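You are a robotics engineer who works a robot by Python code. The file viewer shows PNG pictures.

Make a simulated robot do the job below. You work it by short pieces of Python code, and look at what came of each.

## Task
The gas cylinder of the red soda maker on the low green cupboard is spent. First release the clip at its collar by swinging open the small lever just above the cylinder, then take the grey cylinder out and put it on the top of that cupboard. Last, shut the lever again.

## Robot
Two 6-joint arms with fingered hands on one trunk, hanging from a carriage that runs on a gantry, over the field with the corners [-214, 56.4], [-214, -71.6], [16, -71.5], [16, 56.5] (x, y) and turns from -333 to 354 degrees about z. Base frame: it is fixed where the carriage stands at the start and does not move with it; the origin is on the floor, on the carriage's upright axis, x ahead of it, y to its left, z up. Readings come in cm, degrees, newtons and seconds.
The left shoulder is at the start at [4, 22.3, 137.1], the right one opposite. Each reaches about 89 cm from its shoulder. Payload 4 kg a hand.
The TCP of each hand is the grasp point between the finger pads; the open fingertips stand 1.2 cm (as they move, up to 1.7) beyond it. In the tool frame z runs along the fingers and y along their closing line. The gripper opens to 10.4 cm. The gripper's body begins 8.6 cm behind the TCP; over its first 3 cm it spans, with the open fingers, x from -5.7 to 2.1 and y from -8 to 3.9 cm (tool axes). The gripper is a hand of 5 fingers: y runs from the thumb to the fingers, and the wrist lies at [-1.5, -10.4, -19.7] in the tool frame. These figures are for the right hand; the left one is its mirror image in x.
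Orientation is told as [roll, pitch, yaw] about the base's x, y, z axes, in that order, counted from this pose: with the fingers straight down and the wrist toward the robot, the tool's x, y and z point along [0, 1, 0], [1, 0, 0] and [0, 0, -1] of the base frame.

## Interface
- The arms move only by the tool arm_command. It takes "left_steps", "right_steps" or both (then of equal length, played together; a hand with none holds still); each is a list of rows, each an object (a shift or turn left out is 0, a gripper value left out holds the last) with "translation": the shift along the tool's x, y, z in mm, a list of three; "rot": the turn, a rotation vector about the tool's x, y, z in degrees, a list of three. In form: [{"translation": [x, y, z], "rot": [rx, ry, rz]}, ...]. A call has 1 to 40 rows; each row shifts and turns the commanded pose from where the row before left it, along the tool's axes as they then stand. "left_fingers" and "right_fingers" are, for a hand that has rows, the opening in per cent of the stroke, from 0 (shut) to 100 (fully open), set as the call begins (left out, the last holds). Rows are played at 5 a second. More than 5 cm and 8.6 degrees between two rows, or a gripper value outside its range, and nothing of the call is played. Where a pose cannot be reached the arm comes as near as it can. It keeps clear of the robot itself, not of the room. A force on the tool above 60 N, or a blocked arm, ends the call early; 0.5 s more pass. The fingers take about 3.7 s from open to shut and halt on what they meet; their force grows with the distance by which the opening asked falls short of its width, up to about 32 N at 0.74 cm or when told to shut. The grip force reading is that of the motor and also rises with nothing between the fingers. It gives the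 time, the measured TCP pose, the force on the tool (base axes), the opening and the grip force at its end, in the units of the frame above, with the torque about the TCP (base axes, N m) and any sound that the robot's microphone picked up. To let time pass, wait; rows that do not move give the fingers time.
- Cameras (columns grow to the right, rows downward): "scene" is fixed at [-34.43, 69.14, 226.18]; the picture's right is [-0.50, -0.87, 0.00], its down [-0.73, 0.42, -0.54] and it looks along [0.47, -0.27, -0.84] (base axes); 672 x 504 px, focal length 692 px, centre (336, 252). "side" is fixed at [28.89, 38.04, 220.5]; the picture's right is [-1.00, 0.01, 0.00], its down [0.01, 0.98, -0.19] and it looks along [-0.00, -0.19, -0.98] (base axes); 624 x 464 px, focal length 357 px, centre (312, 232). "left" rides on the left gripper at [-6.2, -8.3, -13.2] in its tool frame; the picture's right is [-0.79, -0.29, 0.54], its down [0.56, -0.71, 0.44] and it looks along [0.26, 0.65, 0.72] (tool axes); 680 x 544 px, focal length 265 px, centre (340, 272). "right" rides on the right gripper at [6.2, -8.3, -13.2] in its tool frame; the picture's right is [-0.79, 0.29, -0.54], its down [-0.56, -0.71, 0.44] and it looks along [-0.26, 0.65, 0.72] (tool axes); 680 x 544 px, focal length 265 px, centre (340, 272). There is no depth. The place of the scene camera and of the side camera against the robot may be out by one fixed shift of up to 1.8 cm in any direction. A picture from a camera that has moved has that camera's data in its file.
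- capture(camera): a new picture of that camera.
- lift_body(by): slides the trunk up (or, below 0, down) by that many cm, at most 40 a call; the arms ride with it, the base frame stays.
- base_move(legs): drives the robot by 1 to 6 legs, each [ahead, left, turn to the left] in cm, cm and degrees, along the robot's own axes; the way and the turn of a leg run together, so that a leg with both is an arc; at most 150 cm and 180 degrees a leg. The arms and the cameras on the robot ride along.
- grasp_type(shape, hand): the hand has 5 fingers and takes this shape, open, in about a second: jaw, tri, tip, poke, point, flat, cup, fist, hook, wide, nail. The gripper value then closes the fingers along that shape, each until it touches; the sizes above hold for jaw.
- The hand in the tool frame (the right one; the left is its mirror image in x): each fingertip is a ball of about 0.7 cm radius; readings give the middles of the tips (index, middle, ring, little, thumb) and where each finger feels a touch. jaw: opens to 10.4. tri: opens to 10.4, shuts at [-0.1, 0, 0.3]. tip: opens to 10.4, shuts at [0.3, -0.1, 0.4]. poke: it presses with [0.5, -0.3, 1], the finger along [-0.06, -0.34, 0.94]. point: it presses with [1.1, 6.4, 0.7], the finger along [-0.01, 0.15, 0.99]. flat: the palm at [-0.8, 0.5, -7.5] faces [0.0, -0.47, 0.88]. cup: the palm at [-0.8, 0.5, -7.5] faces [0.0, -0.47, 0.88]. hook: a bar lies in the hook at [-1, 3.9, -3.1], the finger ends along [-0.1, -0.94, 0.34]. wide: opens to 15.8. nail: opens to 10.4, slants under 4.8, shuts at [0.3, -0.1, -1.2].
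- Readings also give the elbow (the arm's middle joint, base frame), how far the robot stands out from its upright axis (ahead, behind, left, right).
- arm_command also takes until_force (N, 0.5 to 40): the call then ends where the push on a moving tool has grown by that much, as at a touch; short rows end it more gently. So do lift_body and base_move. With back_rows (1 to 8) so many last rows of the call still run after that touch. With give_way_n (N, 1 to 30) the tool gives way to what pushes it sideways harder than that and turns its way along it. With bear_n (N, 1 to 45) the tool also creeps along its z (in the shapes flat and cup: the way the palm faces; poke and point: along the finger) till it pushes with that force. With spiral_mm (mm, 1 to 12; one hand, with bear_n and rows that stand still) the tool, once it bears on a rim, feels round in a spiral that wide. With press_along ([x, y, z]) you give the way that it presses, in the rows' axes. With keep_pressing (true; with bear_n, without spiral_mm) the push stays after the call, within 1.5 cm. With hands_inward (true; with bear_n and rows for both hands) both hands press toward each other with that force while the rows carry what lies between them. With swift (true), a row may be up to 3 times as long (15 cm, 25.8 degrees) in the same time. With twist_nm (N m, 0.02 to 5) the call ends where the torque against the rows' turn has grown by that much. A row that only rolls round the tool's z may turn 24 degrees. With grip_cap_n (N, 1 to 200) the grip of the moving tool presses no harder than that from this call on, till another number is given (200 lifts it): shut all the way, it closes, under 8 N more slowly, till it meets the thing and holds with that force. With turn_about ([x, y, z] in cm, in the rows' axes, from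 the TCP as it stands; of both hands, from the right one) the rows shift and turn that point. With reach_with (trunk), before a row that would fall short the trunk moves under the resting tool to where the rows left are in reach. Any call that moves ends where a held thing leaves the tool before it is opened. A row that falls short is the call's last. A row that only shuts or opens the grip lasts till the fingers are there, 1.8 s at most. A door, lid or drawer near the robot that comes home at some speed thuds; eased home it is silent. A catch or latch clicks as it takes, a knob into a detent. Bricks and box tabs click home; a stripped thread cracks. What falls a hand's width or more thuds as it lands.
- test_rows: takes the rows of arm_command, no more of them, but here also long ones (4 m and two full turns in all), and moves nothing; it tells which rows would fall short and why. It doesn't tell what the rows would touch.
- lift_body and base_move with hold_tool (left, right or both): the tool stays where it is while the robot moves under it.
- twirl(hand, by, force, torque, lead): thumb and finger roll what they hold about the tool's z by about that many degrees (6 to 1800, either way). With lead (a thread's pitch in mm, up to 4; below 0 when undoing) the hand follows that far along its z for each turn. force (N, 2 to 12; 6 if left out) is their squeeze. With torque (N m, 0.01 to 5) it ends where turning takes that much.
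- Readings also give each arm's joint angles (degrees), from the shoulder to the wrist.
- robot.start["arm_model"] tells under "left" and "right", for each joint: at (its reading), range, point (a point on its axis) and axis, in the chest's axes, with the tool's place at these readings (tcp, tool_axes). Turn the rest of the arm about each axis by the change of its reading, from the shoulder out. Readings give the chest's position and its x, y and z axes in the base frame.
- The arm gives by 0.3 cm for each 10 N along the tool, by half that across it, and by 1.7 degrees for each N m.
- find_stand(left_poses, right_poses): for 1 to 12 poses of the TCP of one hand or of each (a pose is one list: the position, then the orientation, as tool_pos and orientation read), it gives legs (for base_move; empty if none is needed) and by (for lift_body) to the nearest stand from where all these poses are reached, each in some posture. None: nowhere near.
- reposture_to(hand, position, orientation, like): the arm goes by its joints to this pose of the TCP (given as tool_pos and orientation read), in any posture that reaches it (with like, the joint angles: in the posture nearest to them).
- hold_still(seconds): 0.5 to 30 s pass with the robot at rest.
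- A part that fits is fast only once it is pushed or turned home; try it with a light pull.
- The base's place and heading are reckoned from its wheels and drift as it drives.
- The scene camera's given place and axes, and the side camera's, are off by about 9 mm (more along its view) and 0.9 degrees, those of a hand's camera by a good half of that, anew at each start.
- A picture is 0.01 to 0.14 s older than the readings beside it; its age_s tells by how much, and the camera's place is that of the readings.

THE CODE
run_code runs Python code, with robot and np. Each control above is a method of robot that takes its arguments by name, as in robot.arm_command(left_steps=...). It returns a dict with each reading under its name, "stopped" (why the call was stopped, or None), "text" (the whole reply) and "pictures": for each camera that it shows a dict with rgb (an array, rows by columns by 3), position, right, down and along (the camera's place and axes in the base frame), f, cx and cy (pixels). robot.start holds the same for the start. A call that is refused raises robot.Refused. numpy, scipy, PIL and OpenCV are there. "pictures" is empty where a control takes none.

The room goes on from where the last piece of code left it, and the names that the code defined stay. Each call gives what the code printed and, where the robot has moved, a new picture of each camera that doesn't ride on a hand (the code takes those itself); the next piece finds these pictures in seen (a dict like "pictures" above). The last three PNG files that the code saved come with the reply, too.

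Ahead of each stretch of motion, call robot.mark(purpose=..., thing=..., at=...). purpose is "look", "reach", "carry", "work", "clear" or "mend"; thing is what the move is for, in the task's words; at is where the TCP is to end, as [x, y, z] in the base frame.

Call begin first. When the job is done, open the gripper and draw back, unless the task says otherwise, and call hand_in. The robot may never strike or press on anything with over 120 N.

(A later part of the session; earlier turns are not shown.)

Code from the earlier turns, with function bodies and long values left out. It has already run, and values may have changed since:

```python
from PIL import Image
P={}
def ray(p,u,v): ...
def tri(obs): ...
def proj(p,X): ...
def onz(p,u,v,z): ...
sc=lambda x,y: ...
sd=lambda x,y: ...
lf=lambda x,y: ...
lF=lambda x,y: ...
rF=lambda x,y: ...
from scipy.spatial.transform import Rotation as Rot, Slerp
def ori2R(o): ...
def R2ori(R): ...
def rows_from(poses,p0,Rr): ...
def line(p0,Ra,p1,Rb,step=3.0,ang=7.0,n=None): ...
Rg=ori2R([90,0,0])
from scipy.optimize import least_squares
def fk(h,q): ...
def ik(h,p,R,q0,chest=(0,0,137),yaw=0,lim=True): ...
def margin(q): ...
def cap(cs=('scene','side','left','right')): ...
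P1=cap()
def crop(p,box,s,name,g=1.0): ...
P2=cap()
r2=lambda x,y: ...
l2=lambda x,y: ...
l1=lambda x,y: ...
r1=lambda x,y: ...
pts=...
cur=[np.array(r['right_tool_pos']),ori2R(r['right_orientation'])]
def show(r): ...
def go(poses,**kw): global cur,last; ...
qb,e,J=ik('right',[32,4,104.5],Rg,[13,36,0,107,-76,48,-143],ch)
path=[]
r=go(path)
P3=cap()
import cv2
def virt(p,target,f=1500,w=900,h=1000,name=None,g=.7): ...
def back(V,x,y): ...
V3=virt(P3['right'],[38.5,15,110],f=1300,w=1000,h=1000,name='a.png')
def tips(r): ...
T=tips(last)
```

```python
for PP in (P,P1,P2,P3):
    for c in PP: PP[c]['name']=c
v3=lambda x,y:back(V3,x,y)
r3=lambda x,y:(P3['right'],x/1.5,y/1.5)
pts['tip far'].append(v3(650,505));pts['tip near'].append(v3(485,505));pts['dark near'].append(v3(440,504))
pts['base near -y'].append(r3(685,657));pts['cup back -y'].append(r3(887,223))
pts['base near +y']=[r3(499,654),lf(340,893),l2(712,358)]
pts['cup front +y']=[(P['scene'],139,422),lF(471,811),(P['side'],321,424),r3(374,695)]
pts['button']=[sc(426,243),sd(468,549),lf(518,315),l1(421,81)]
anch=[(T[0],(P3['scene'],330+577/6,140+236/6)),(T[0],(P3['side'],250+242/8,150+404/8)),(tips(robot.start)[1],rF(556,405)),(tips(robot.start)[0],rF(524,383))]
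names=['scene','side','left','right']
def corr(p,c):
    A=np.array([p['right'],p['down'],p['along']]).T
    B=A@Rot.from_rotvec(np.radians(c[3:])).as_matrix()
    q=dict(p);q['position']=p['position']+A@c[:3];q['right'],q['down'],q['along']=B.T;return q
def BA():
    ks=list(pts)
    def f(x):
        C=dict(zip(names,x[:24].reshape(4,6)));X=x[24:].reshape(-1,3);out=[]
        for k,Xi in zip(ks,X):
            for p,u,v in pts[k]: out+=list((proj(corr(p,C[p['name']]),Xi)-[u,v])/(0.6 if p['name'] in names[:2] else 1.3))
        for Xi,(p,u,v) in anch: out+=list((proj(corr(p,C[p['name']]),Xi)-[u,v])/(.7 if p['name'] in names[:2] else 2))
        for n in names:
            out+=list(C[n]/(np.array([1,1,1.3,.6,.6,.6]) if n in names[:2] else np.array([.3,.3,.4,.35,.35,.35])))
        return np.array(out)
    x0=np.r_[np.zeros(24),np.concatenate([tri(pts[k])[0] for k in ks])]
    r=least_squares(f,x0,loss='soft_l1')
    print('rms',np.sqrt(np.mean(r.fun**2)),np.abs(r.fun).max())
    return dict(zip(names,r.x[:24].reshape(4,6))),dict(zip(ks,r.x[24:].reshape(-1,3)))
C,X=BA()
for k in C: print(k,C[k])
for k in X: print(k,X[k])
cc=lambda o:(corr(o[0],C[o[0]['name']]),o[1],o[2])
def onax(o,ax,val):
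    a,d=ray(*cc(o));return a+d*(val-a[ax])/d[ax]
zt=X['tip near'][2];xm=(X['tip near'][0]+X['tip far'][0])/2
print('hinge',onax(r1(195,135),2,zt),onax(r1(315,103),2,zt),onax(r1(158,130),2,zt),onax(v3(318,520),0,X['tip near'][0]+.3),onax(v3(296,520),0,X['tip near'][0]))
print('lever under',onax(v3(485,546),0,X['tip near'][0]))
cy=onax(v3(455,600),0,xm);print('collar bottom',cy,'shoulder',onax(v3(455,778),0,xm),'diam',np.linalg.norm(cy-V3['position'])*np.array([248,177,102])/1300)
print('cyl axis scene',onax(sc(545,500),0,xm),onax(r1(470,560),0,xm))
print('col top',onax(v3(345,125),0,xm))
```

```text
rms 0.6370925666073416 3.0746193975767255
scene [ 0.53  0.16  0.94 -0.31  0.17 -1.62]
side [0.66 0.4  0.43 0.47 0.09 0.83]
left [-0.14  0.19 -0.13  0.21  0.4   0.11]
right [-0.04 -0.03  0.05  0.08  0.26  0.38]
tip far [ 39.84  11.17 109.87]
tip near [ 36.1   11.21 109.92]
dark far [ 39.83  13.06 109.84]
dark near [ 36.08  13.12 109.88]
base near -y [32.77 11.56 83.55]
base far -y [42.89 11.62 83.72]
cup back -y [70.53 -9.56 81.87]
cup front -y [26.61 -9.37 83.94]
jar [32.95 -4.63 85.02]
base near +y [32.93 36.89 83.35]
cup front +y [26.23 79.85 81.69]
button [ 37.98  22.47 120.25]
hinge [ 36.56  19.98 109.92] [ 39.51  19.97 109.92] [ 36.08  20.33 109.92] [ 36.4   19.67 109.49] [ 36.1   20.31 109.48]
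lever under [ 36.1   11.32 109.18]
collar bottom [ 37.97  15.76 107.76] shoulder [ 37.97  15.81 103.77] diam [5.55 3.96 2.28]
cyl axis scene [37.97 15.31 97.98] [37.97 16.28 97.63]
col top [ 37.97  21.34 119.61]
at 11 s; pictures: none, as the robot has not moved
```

```python
off=np.array([6.28,0,1.2])
ball=np.array([37.8,12.3,107.7])
robot.mark(purpose="reach",thing="small lever above the cylinder",at=(ball-off).round(1).tolist())
r=go(line(*cur,ball-off,Rg,step=1.6))
def cap(cs=('scene','side','left','right')):
    D={c:robot.capture(camera=c)['pictures'][c] for c in cs}
    for c in D: D[c]['name']=c
    return D
def look(t=[38,15,111],f=1000):
    D=cap(('scene','side','right'))
    V=virt(D['right'],t,f=f,w=1000,h=1000,name='a.png')
    crop(D['scene'],(320,130,490,290),6,'b.png',.7)
    crop(D['side'],(250,170,340,280),8,'c.png',.7)
    return D,V
P4,V4=look()
```

```text
stopped: None
clock 12.2
right_tool_pos [31.53, 12.14, 106.27]
right_orientation [89.8, 0.2, 0.1]
right_force [-0.1, -0.3, 0.6]
right_wrist_torque [0.0, -0.02, 0.01]
right_finger_gap 0.0
right_gripper_force 0.1
right_fingertips [[1.2, 6.28, -0.01], [-0.99, -0.67, -5.67], [-2.61, -1.01, -6.32], [-4.13, -1.1, -6.67], [1.87, 3.08, -2.76]]
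right_joint angles [21.5, 12.0, 0.0, 112.9, -107.8, 60.5, -127.1]
chest position [-18.34, 16.84, 112.13]
>> right joints allow a turn about the tool's z of: [80.0, -20.0]
at 12 s; pictures: scene, side, a.png, b.png, c.png
```

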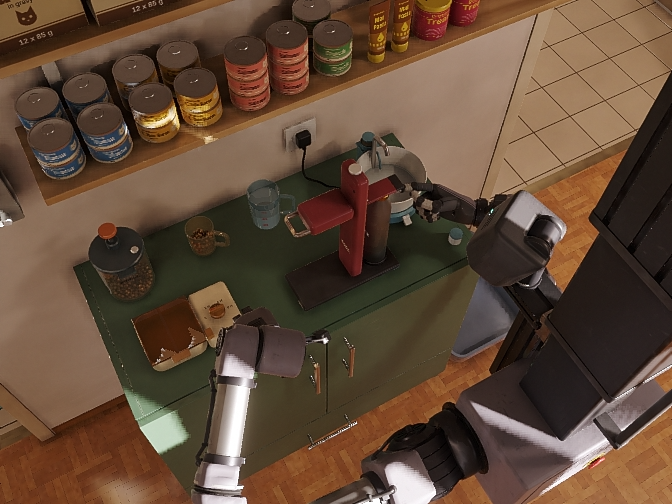

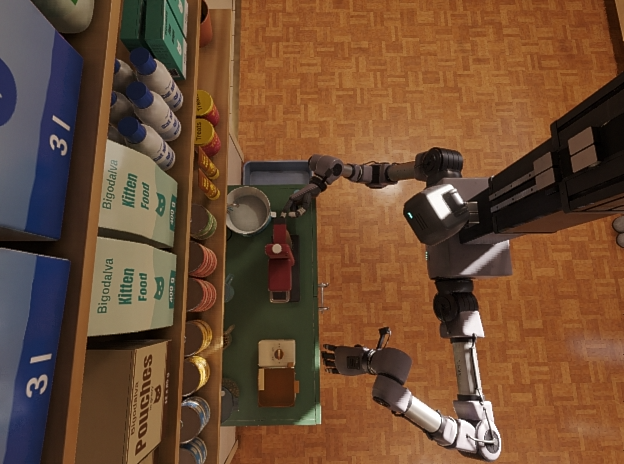

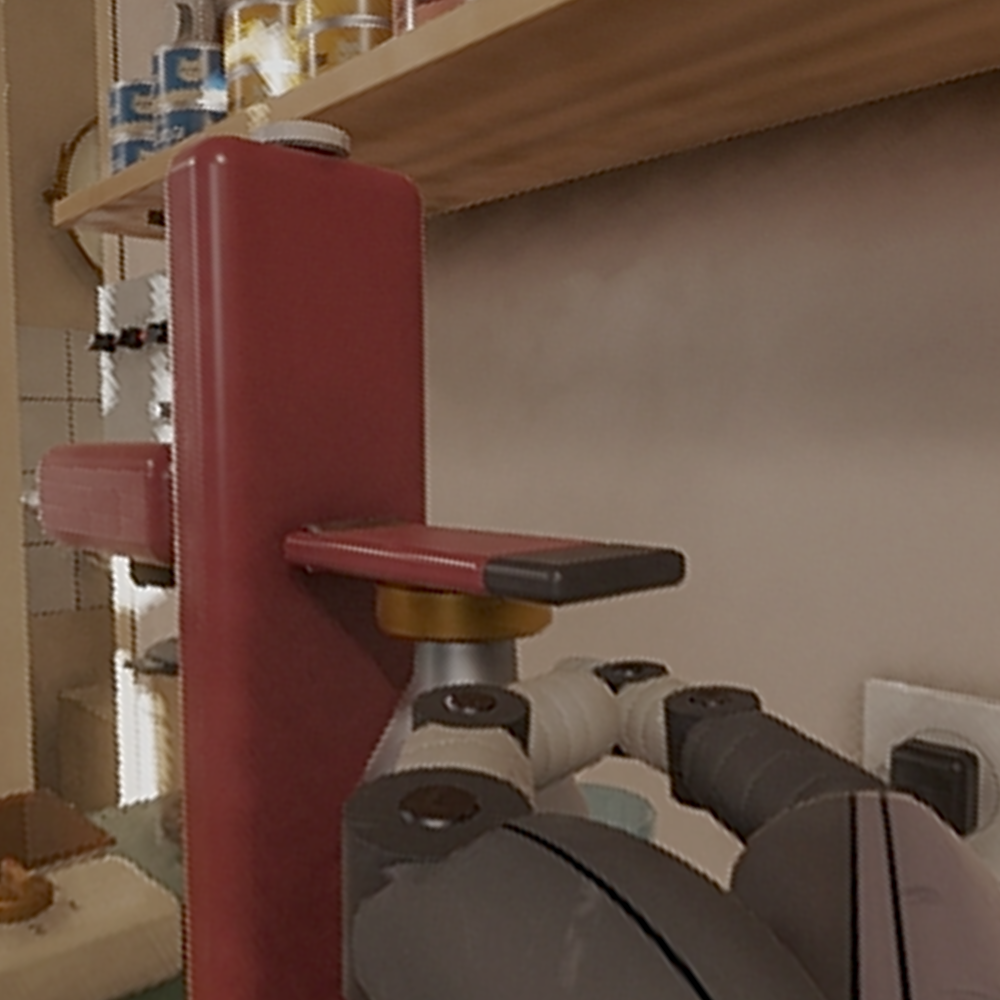

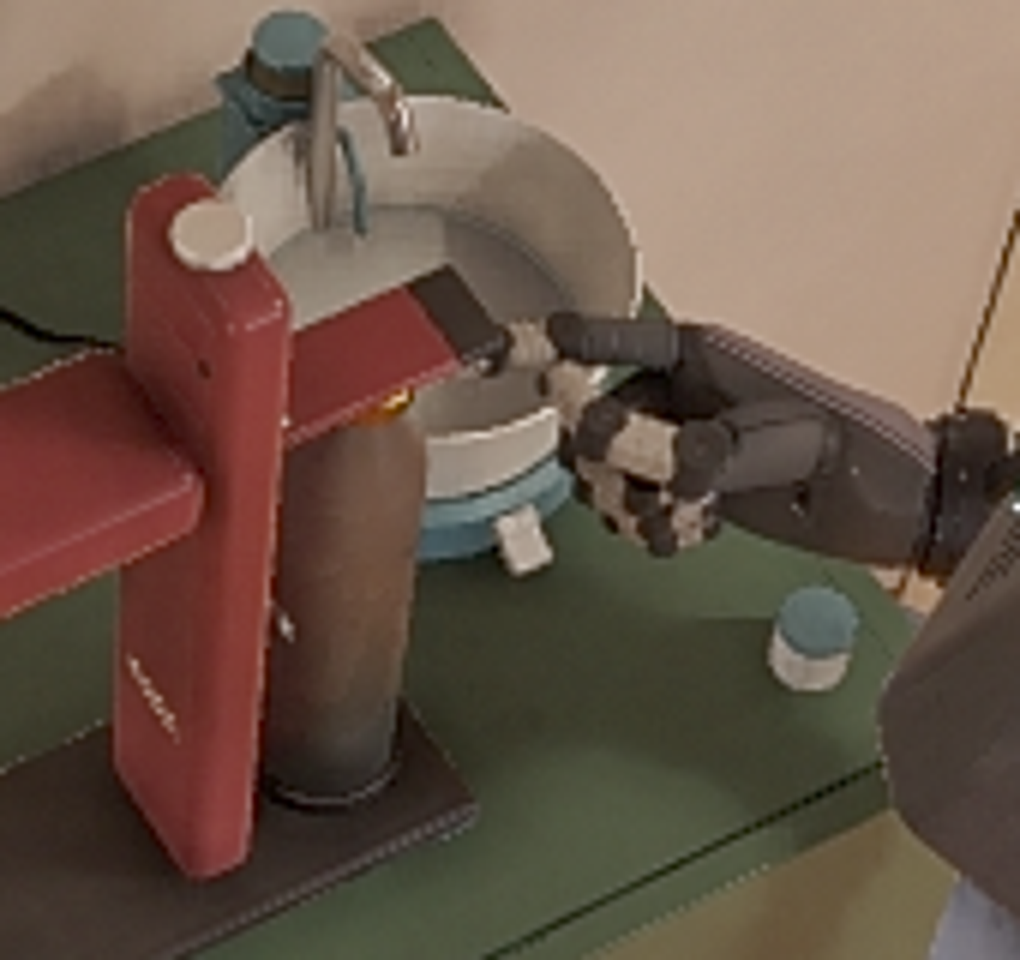

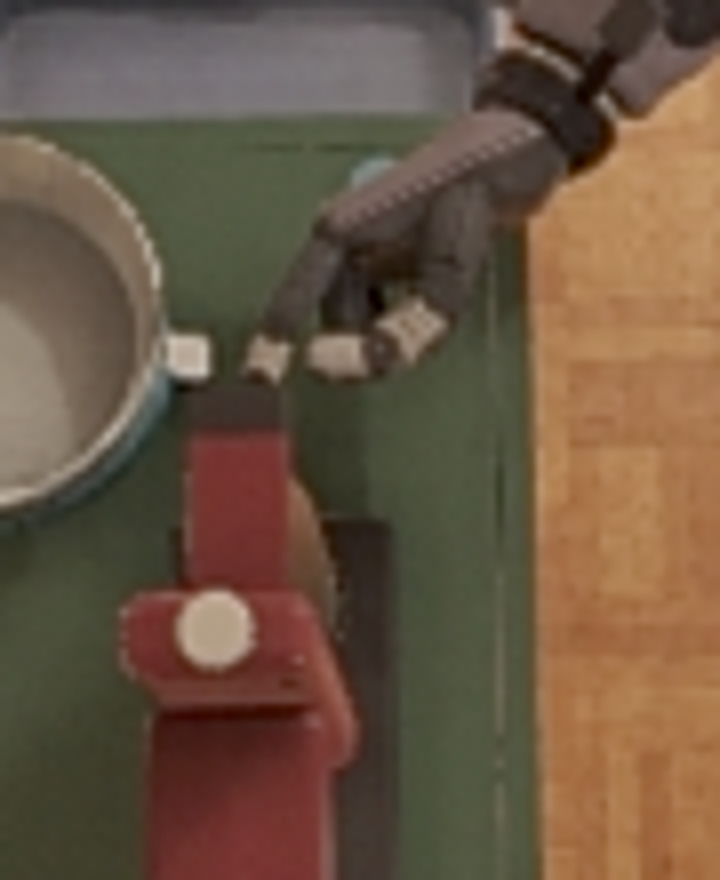

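```python
cur[0]=cur[0]+np.array([0,-.17,-.18])
H=np.array([37.8,19.9,109.55])
def ballat(th,rho,side=-1,d=1.1):
    t=np.radians(th)
    return H+rho*np.array([0,-np.cos(t),np.sin(t)])+side*d*np.array([0,np.sin(t),np.cos(t)])
path=[(ballat(th,7.5-0.3*min(max(th,0)/30,1))-off,Rg) for th in np.arange(-3,61,3.5)]
robot.mark(purpose="work",thing="small lever above the cylinder: swing it open",at=path[-1][0].round(1).tolist())
r=go(path,until_force=10)
P5,V5=look([38,16,114])
```

```text
stopped: stopped in row 6 (right hand): the force on the tool changed by as much as was asked; the commanded pose now lies on the row's line, as far along as the tool got
clock 14.1
right_tool_pos [31.59, 12.44, 107.9]
right_orientation [90.1, 1.0, -0.2]
right_force [-0.6, 0.6, -6.6]
right_wrist_torque [0.03, 0.42, 0.01]
right_finger_gap 9.59
right_gripper_force 0.1
right_fingertips [[1.11, 6.17, -0.01], [-0.99, -0.67, -5.67], [-2.61, -1.01, -6.32], [-4.13, -1.1, -6.67], [1.87, 3.08, -2.76]]
right_joint angles [24.0, 11.8, 0.0, 113.7, -109.6, 62.2, -122.9]
chest position [-18.31, 16.92, 112.17]
>> right_touch: [[1.66, 6.2, -0.36], -, -, -, -]
>> right joints allow a turn about the tool's z of: [80.0, -30.0]
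>> stopped in row 6 (right hand): the force on the tool changed by as much as was asked; the commanded pose now lies on the row's line, as far along as the tool got
at 14 s; pictures: scene, side, a.png, b.png, c.png
```

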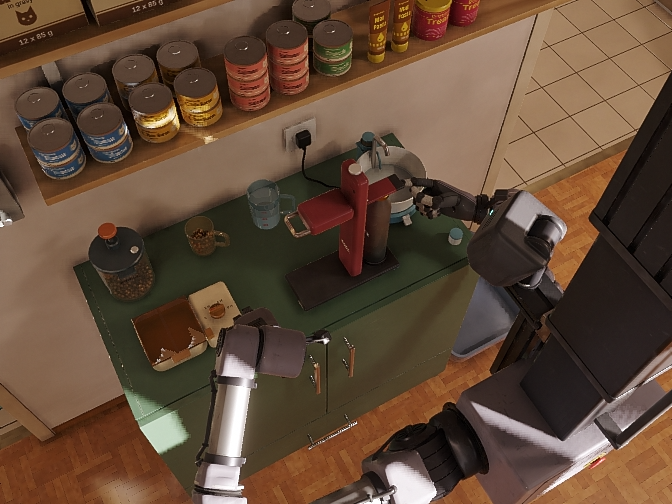

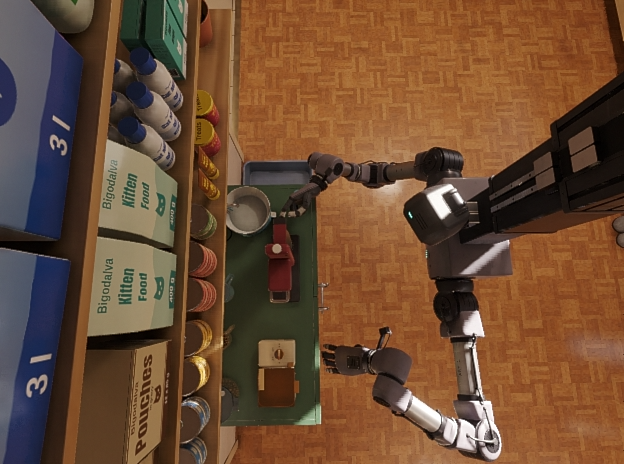

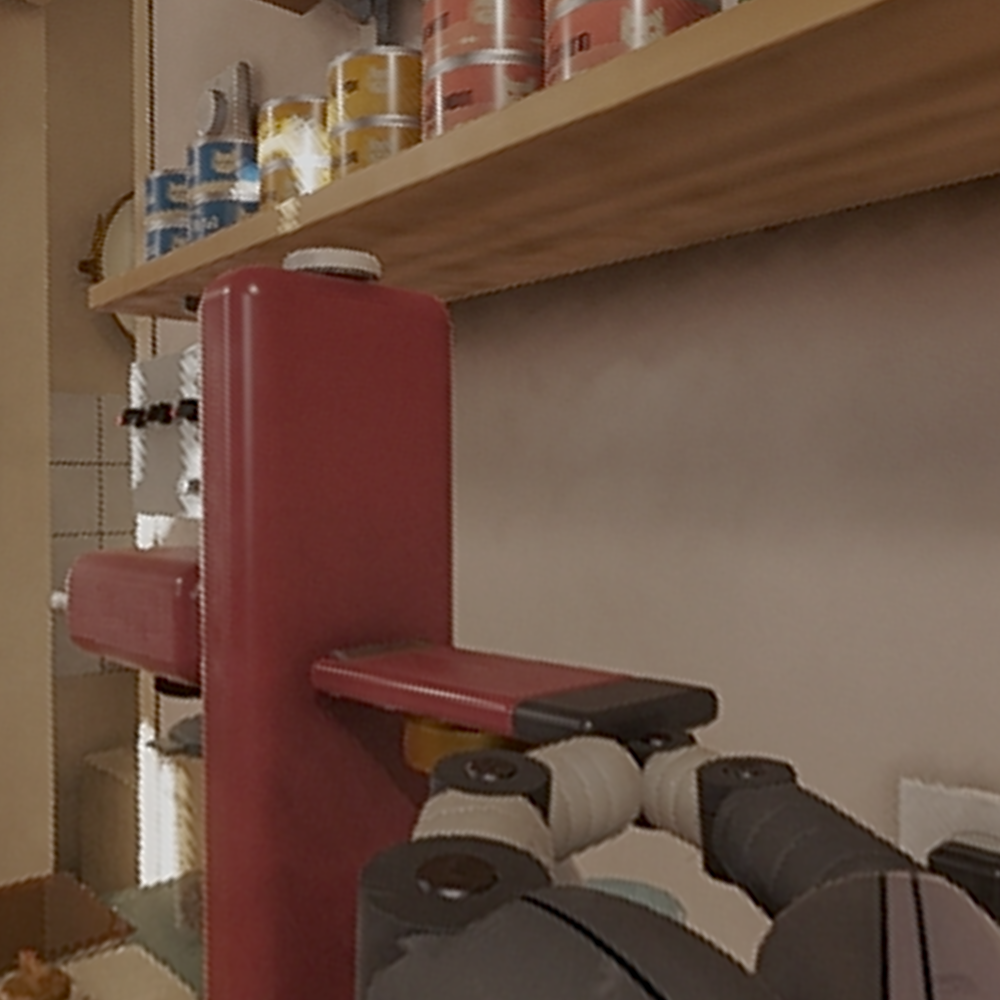

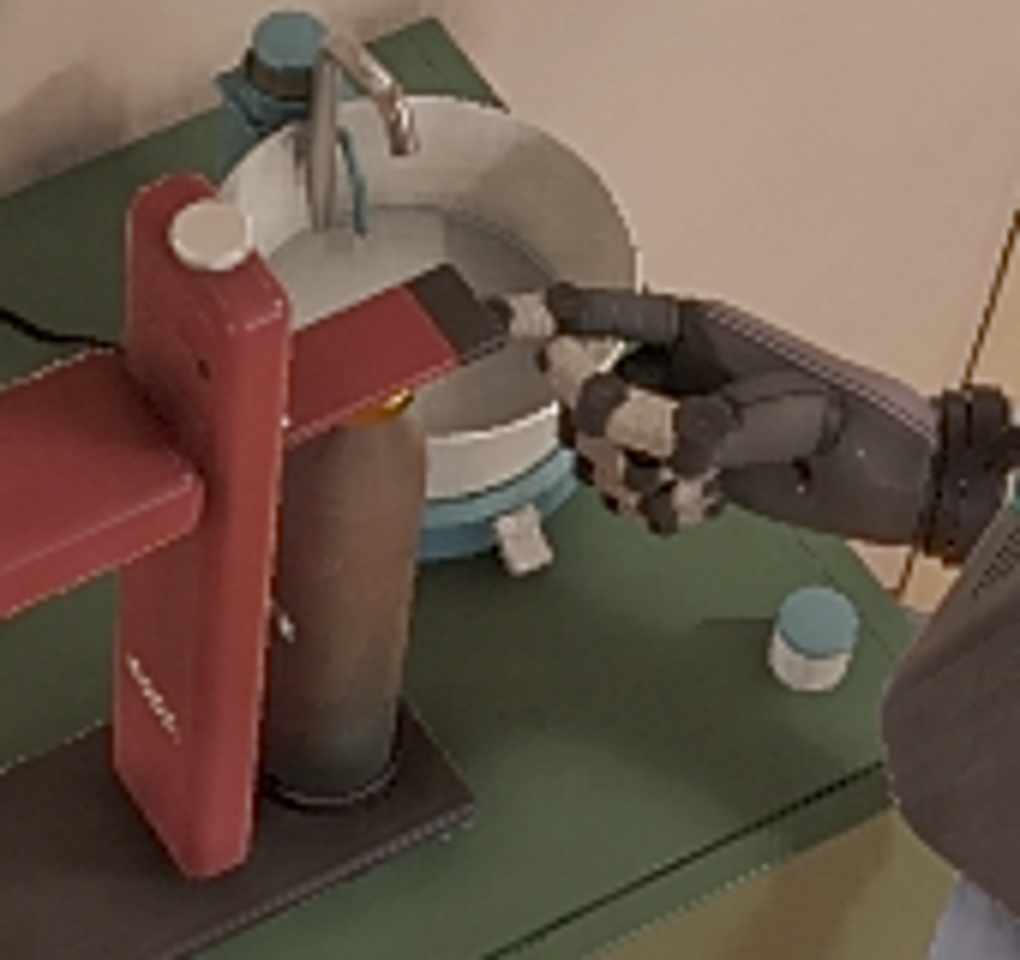

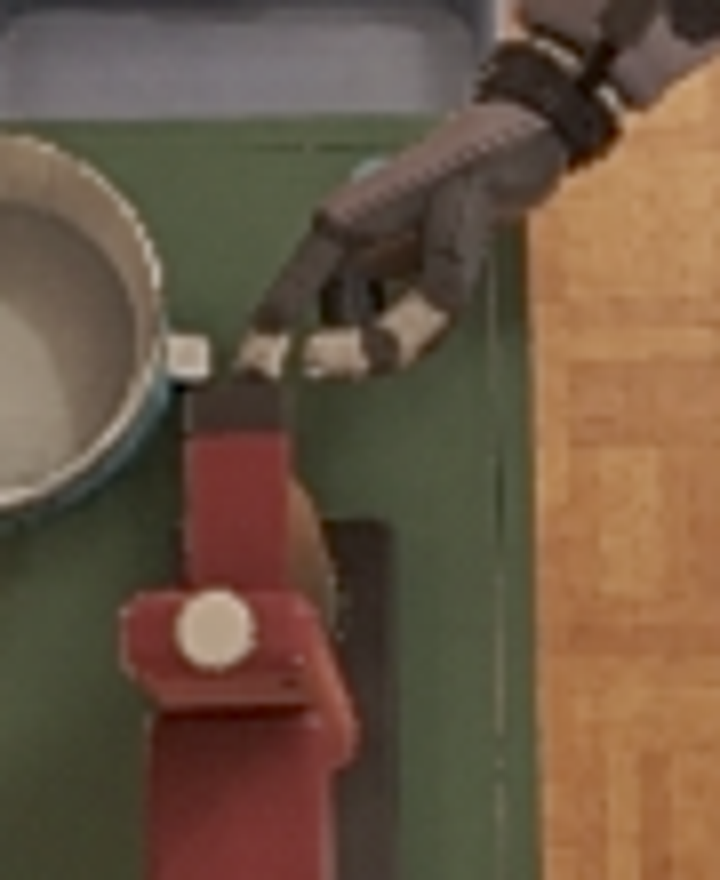

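```python
H=np.array([37.8,19.9,109.7])
cur=[np.array([31.52,12.38,108.05]),Rg]
ths=list(np.arange(7,22,2.))+list(np.arange(24,61,3.6))
path=[(ballat(th,7.45-0.3*min(max(th,0)/30,1),d=1.0)-off,Rg) for th in ths]
r=go(path,until_force=13)
P6,V6=look([38,16,114])
```

```text
stopped: None
clock 18.4
right_tool_pos [31.48, 15.54, 114.11]
right_orientation [89.9, 0.1, -0.2]
right_force [-0.1, -0.4, 0.1]
right_wrist_torque [0.06, 0.01, -0.07]
right_finger_gap 9.59
right_gripper_force 0.2
right_fingertips [[1.11, 6.17, -0.01], [-0.99, -0.67, -5.67], [-2.61, -1.01, -6.32], [-4.13, -1.1, -6.67], [1.87, 3.08, -2.76]]
right_joint angles [33.6, 5.6, 0.0, 115.5, -118.4, 69.9, -114.1]
chest position [-18.21, 16.76, 112.05]
>> right_touch: [[1.55, 6.77, 0.6], -, -, -, -]
>> right joints allow a turn about the tool's z of: [70.0, -30.0]
at 18 s; pictures: scene, side, a.png, b.png, c.png
```

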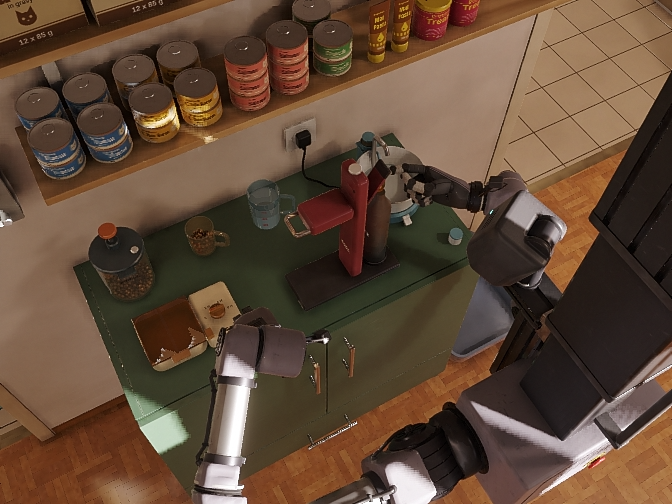

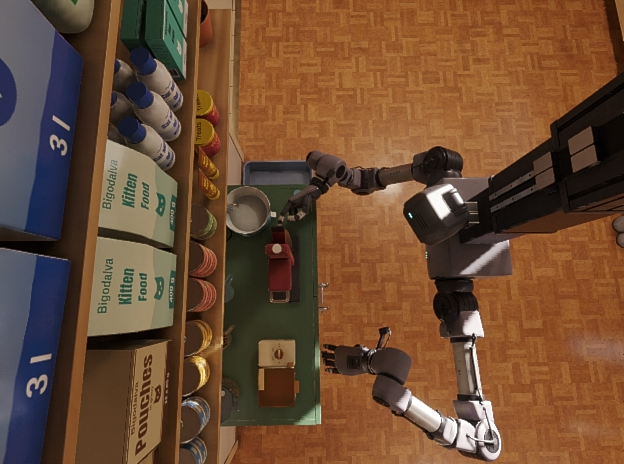

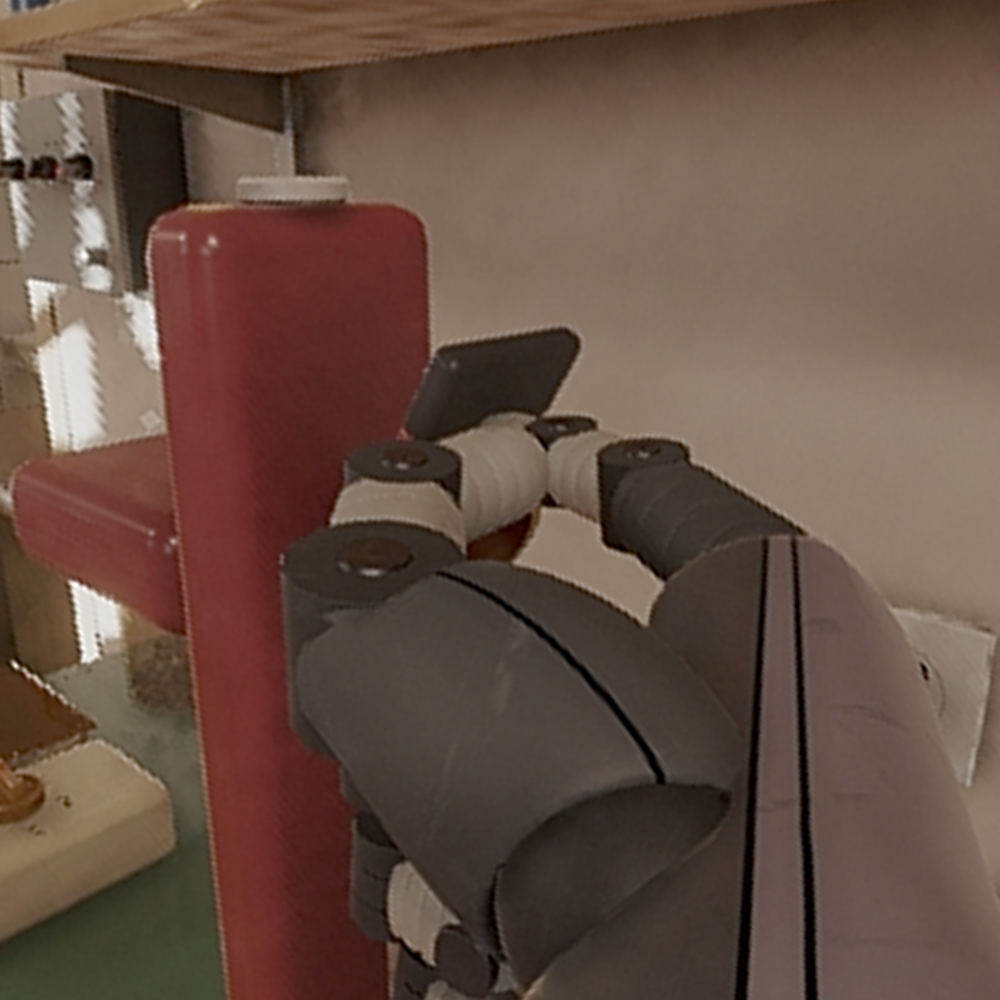

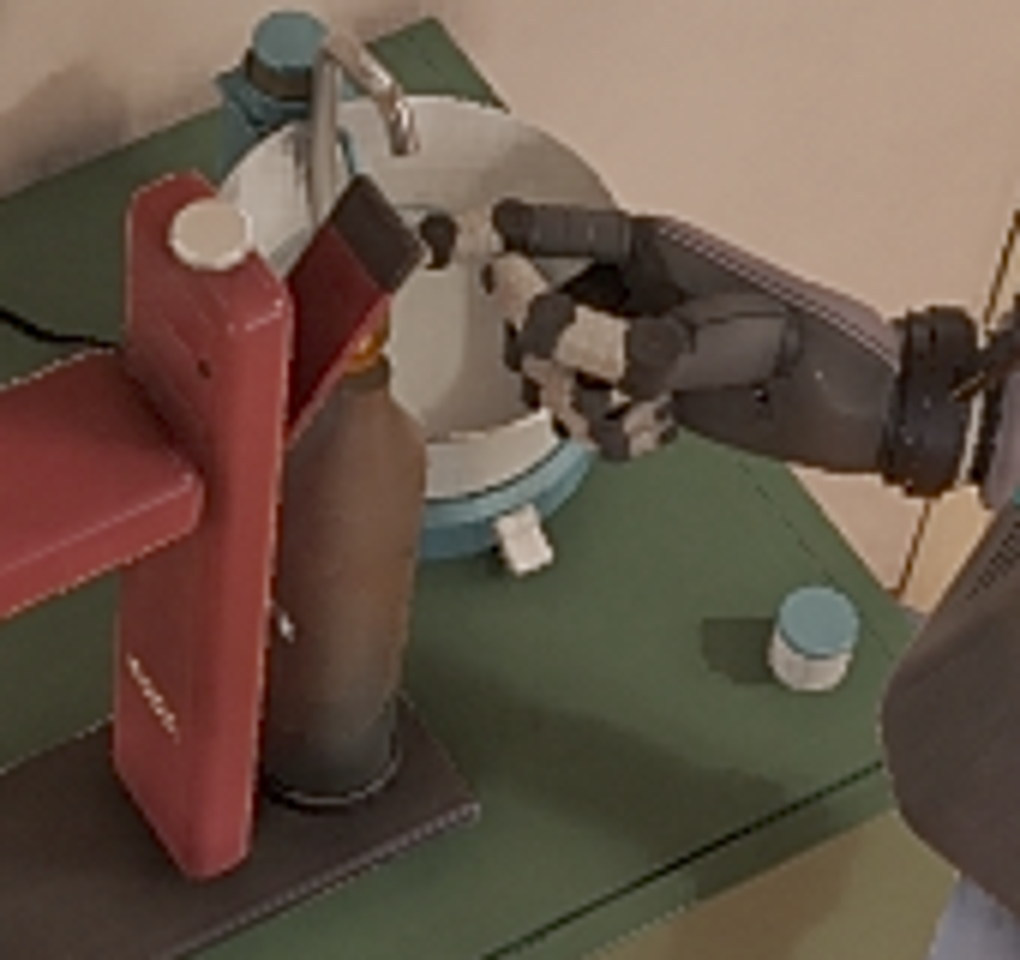

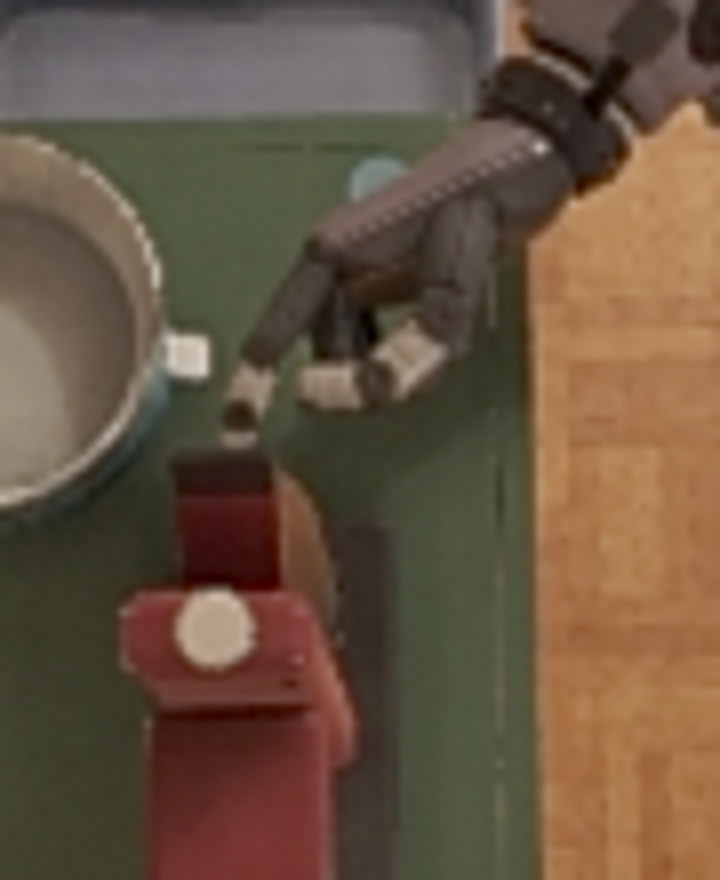

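```python
path=[(ballat(th,7.15+0.25*min((th-60)/9,1),d=1.0)-off,Rg) for th in np.arange(62.5,86,2.5)]
robot.mark(purpose="work",thing="small lever above the cylinder: swing it open",at=path[-1][0].round(1).tolist())
r=go(path,until_force=4)
P7,V7=look([38,17,114])
```

```text
stopped: None
clock 20.9
right_tool_pos [31.61, 18.35, 115.74]
right_orientation [89.9, 0.1, -0.1]
right_force [-0.2, 0.4, 0.2]
right_wrist_torque [0.0, -0.01, -0.01]
right_finger_gap 9.59
right_gripper_force 0.0
right_fingertips [[1.09, 6.26, -0.12], [-0.99, -0.67, -5.67], [-2.61, -1.01, -6.32], [-4.13, -1.1, -6.67], [1.87, 3.08, -2.76]]
right_joint angles [36.1, -1.1, 0.0, 115.6, -124.5, 73.9, -113.4]
chest position [-18.21, 16.77, 112.05]
>> right_touch: [[1.3, 6.31, 0.62], -, -, -, -]
>> right joints allow a turn about the tool's z of: [70.0, -30.0]
at 21 s; pictures: scene, side, a.png, b.png, c.png
```

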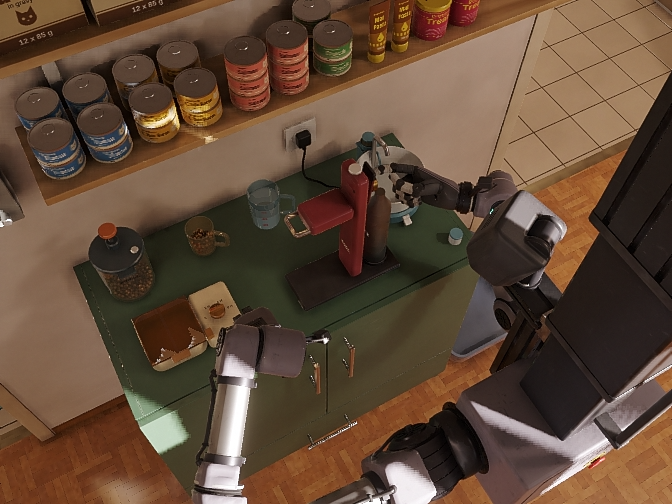

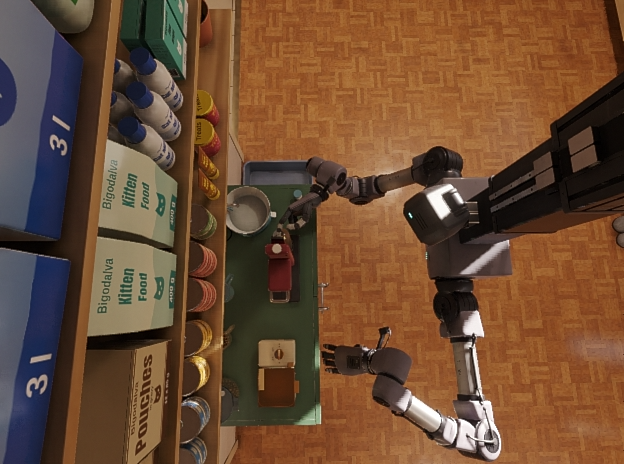

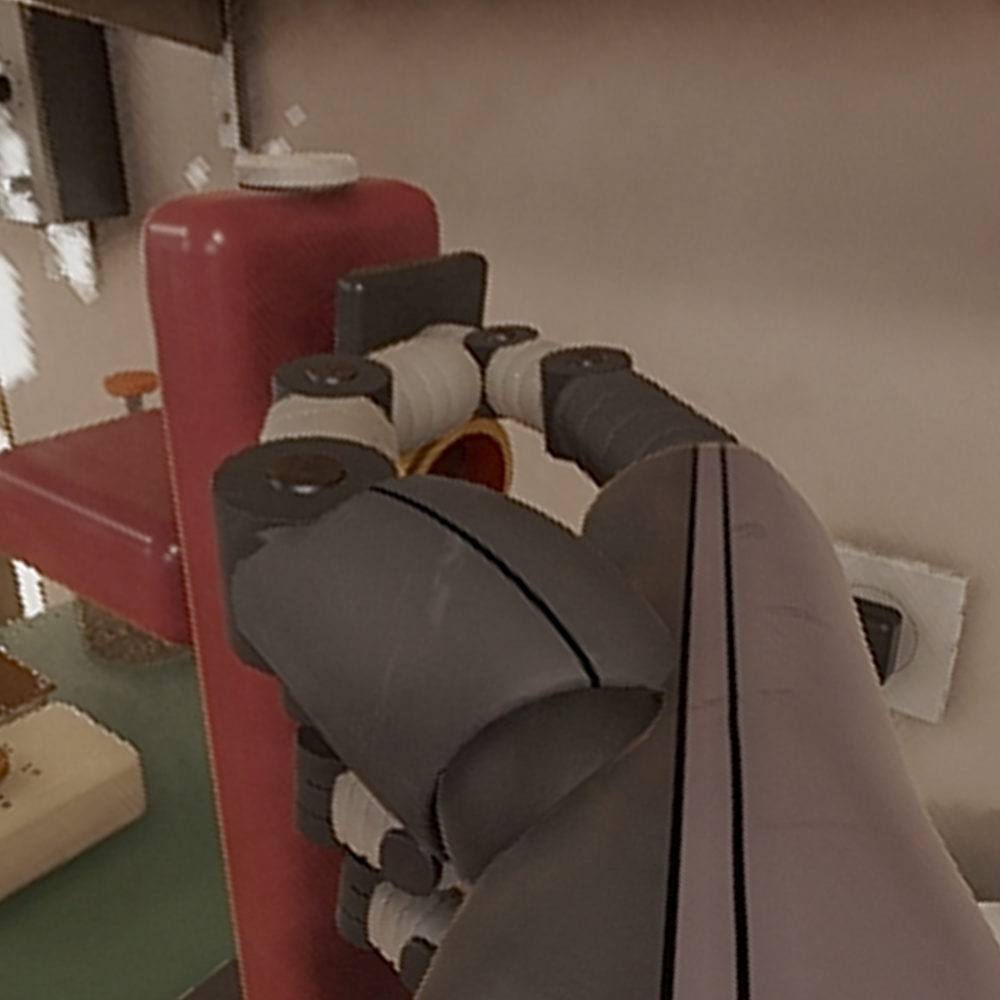

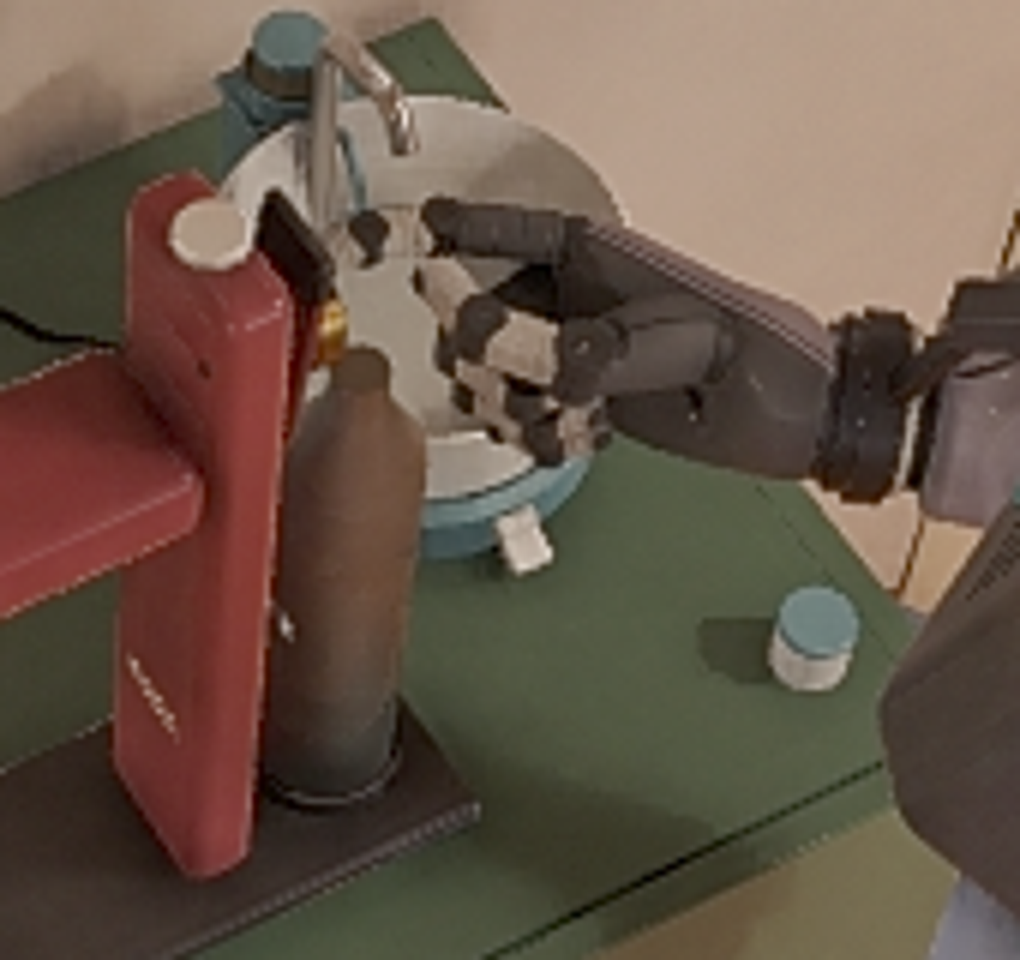

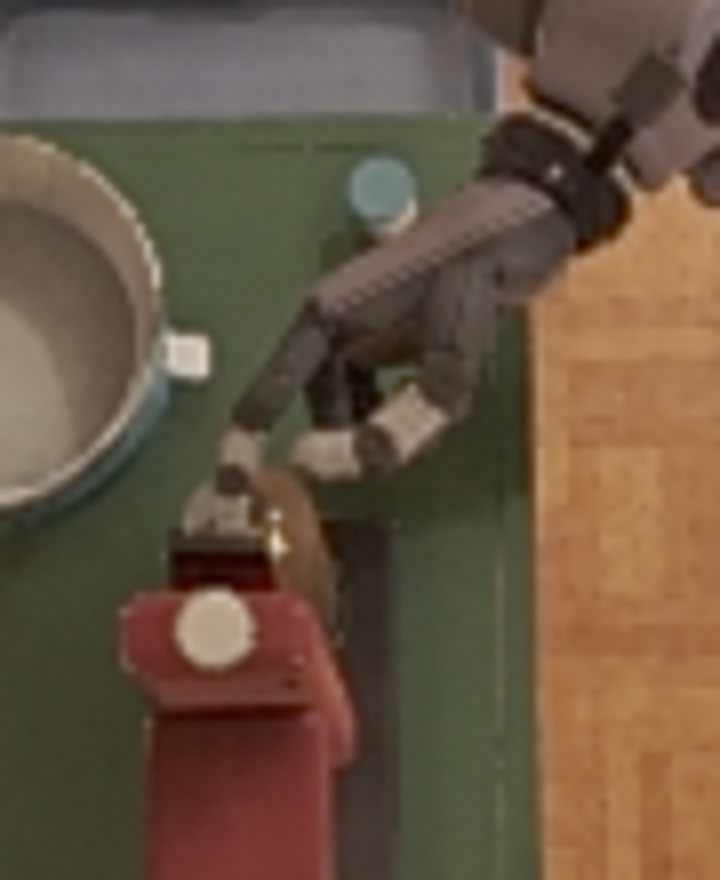

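```python
from math import comb
def bez(ctrl,Ra,Rb,n,t0=0.0,t1=1.0):
    ctrl=np.array(ctrl,float);k=len(ctrl)-1;s=Slerp([0,1],Rot.from_matrix([Ra,Rb]))
    tt=np.linspace(0,1,400);B=sum(comb(k,i)*((1-tt)**(k-i)*tt**i)[:,None]*ctrl[i] for i in range(k+1))
    L=np.r_[0,np.cumsum(np.linalg.norm(np.diff(B,axis=0),axis=1))];L/=L[-1]
    out=[]
    for u in np.arange(1,n+1)/n:
        e=.5*u+.5*(3*u*u-2*u**3)
        out.append((np.array([np.interp(e,L,B[:,j]) for j in range(3)]),s(np.clip((e-t0)/(t1-t0),0,1)).as_matrix()))
    return out
Rc=ori2R([90,0,-25]);cyl=np.array([38.0,15.8,98.7])
pre=cyl-7*Rc[:,2]+[0,0,.6]
path=bez([cur[0],[31.8,8,116.3],[33,7.5,110],pre],Rg,Rc,15,.15,.9)
place=np.array([34.5,5,97])
t=robot.test_rows(right_steps=rows_from(path+[(cyl+.3*Rc[:,2],Rc),(cyl+[0,0,3],Rc),(place+[0,0,4],Rc),(place,Rc),(place-8*Rc[:,2],Rc)],*cur))['text'];print(t)
if t.startswith('every'):
    robot.mark(purpose="reach",thing="grey cylinder",at=cyl.tolist())
    r=go(path)
    r=robot.grasp_type(shape='jaw',hand='right');last=r;show(r)
    P8,V8=look([38,16,101],f=520)
```

```text
every row is in reach
right fingertips at the last pose, as now bent (base frame): [[36.8, -5.0, 98.1], [28.1, -7.1, 96.0], [27.5, -7.5, 94.4], [27.3, -7.8, 92.8], [32.8, -6.0, 98.8]]
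stopped: None
clock 24.4
right_tool_pos [35.13, 9.47, 99.25]
right_orientation [90.1, -0.2, -24.9]
right_force [0.0, 0.3, -1.1]
right_wrist_torque [-0.01, 0.02, 0.01]
right_finger_gap 0.01
right_gripper_force 0.1
right_fingertips [[1.12, 6.27, -0.02], [-0.99, -0.67, -5.67], [-2.61, -1.01, -6.32], [-4.13, -1.1, -6.67], [1.87, 3.08, -2.76]]
right_joint angles [7.9, 9.3, 0.0, 118.9, -133.5, 41.9, -117.6]
chest position [-18.21, 16.77, 112.05]
>> right joints allow a turn about the tool's z of: [330.0, -10.0]
stopped: None
clock 25.3
right_tool_pos [35.13, 9.48, 99.29]
right_orientation [90.1, -0.2, -24.9]
right_force [-0.1, -0.2, -0.1]
right_wrist_torque [0.02, 0.01, 0.02]
right_finger_gap 9.84
right_gripper_force 0.1
right_fingertips [[1.07, 5.94, 0.32], [-0.97, 5.52, 0.43], [-3.04, 5.3, 0.05], [-5.33, 4.66, -1.34], [0.08, -5.48, 0.36]]
right_joint angles [7.9, 9.3, 0.0, 118.9, -133.6, 41.9, -117.6]
chest position [-18.21, 16.77, 112.05]
at 25 s; pictures: scene, side, a.png, b.png, c.png
```

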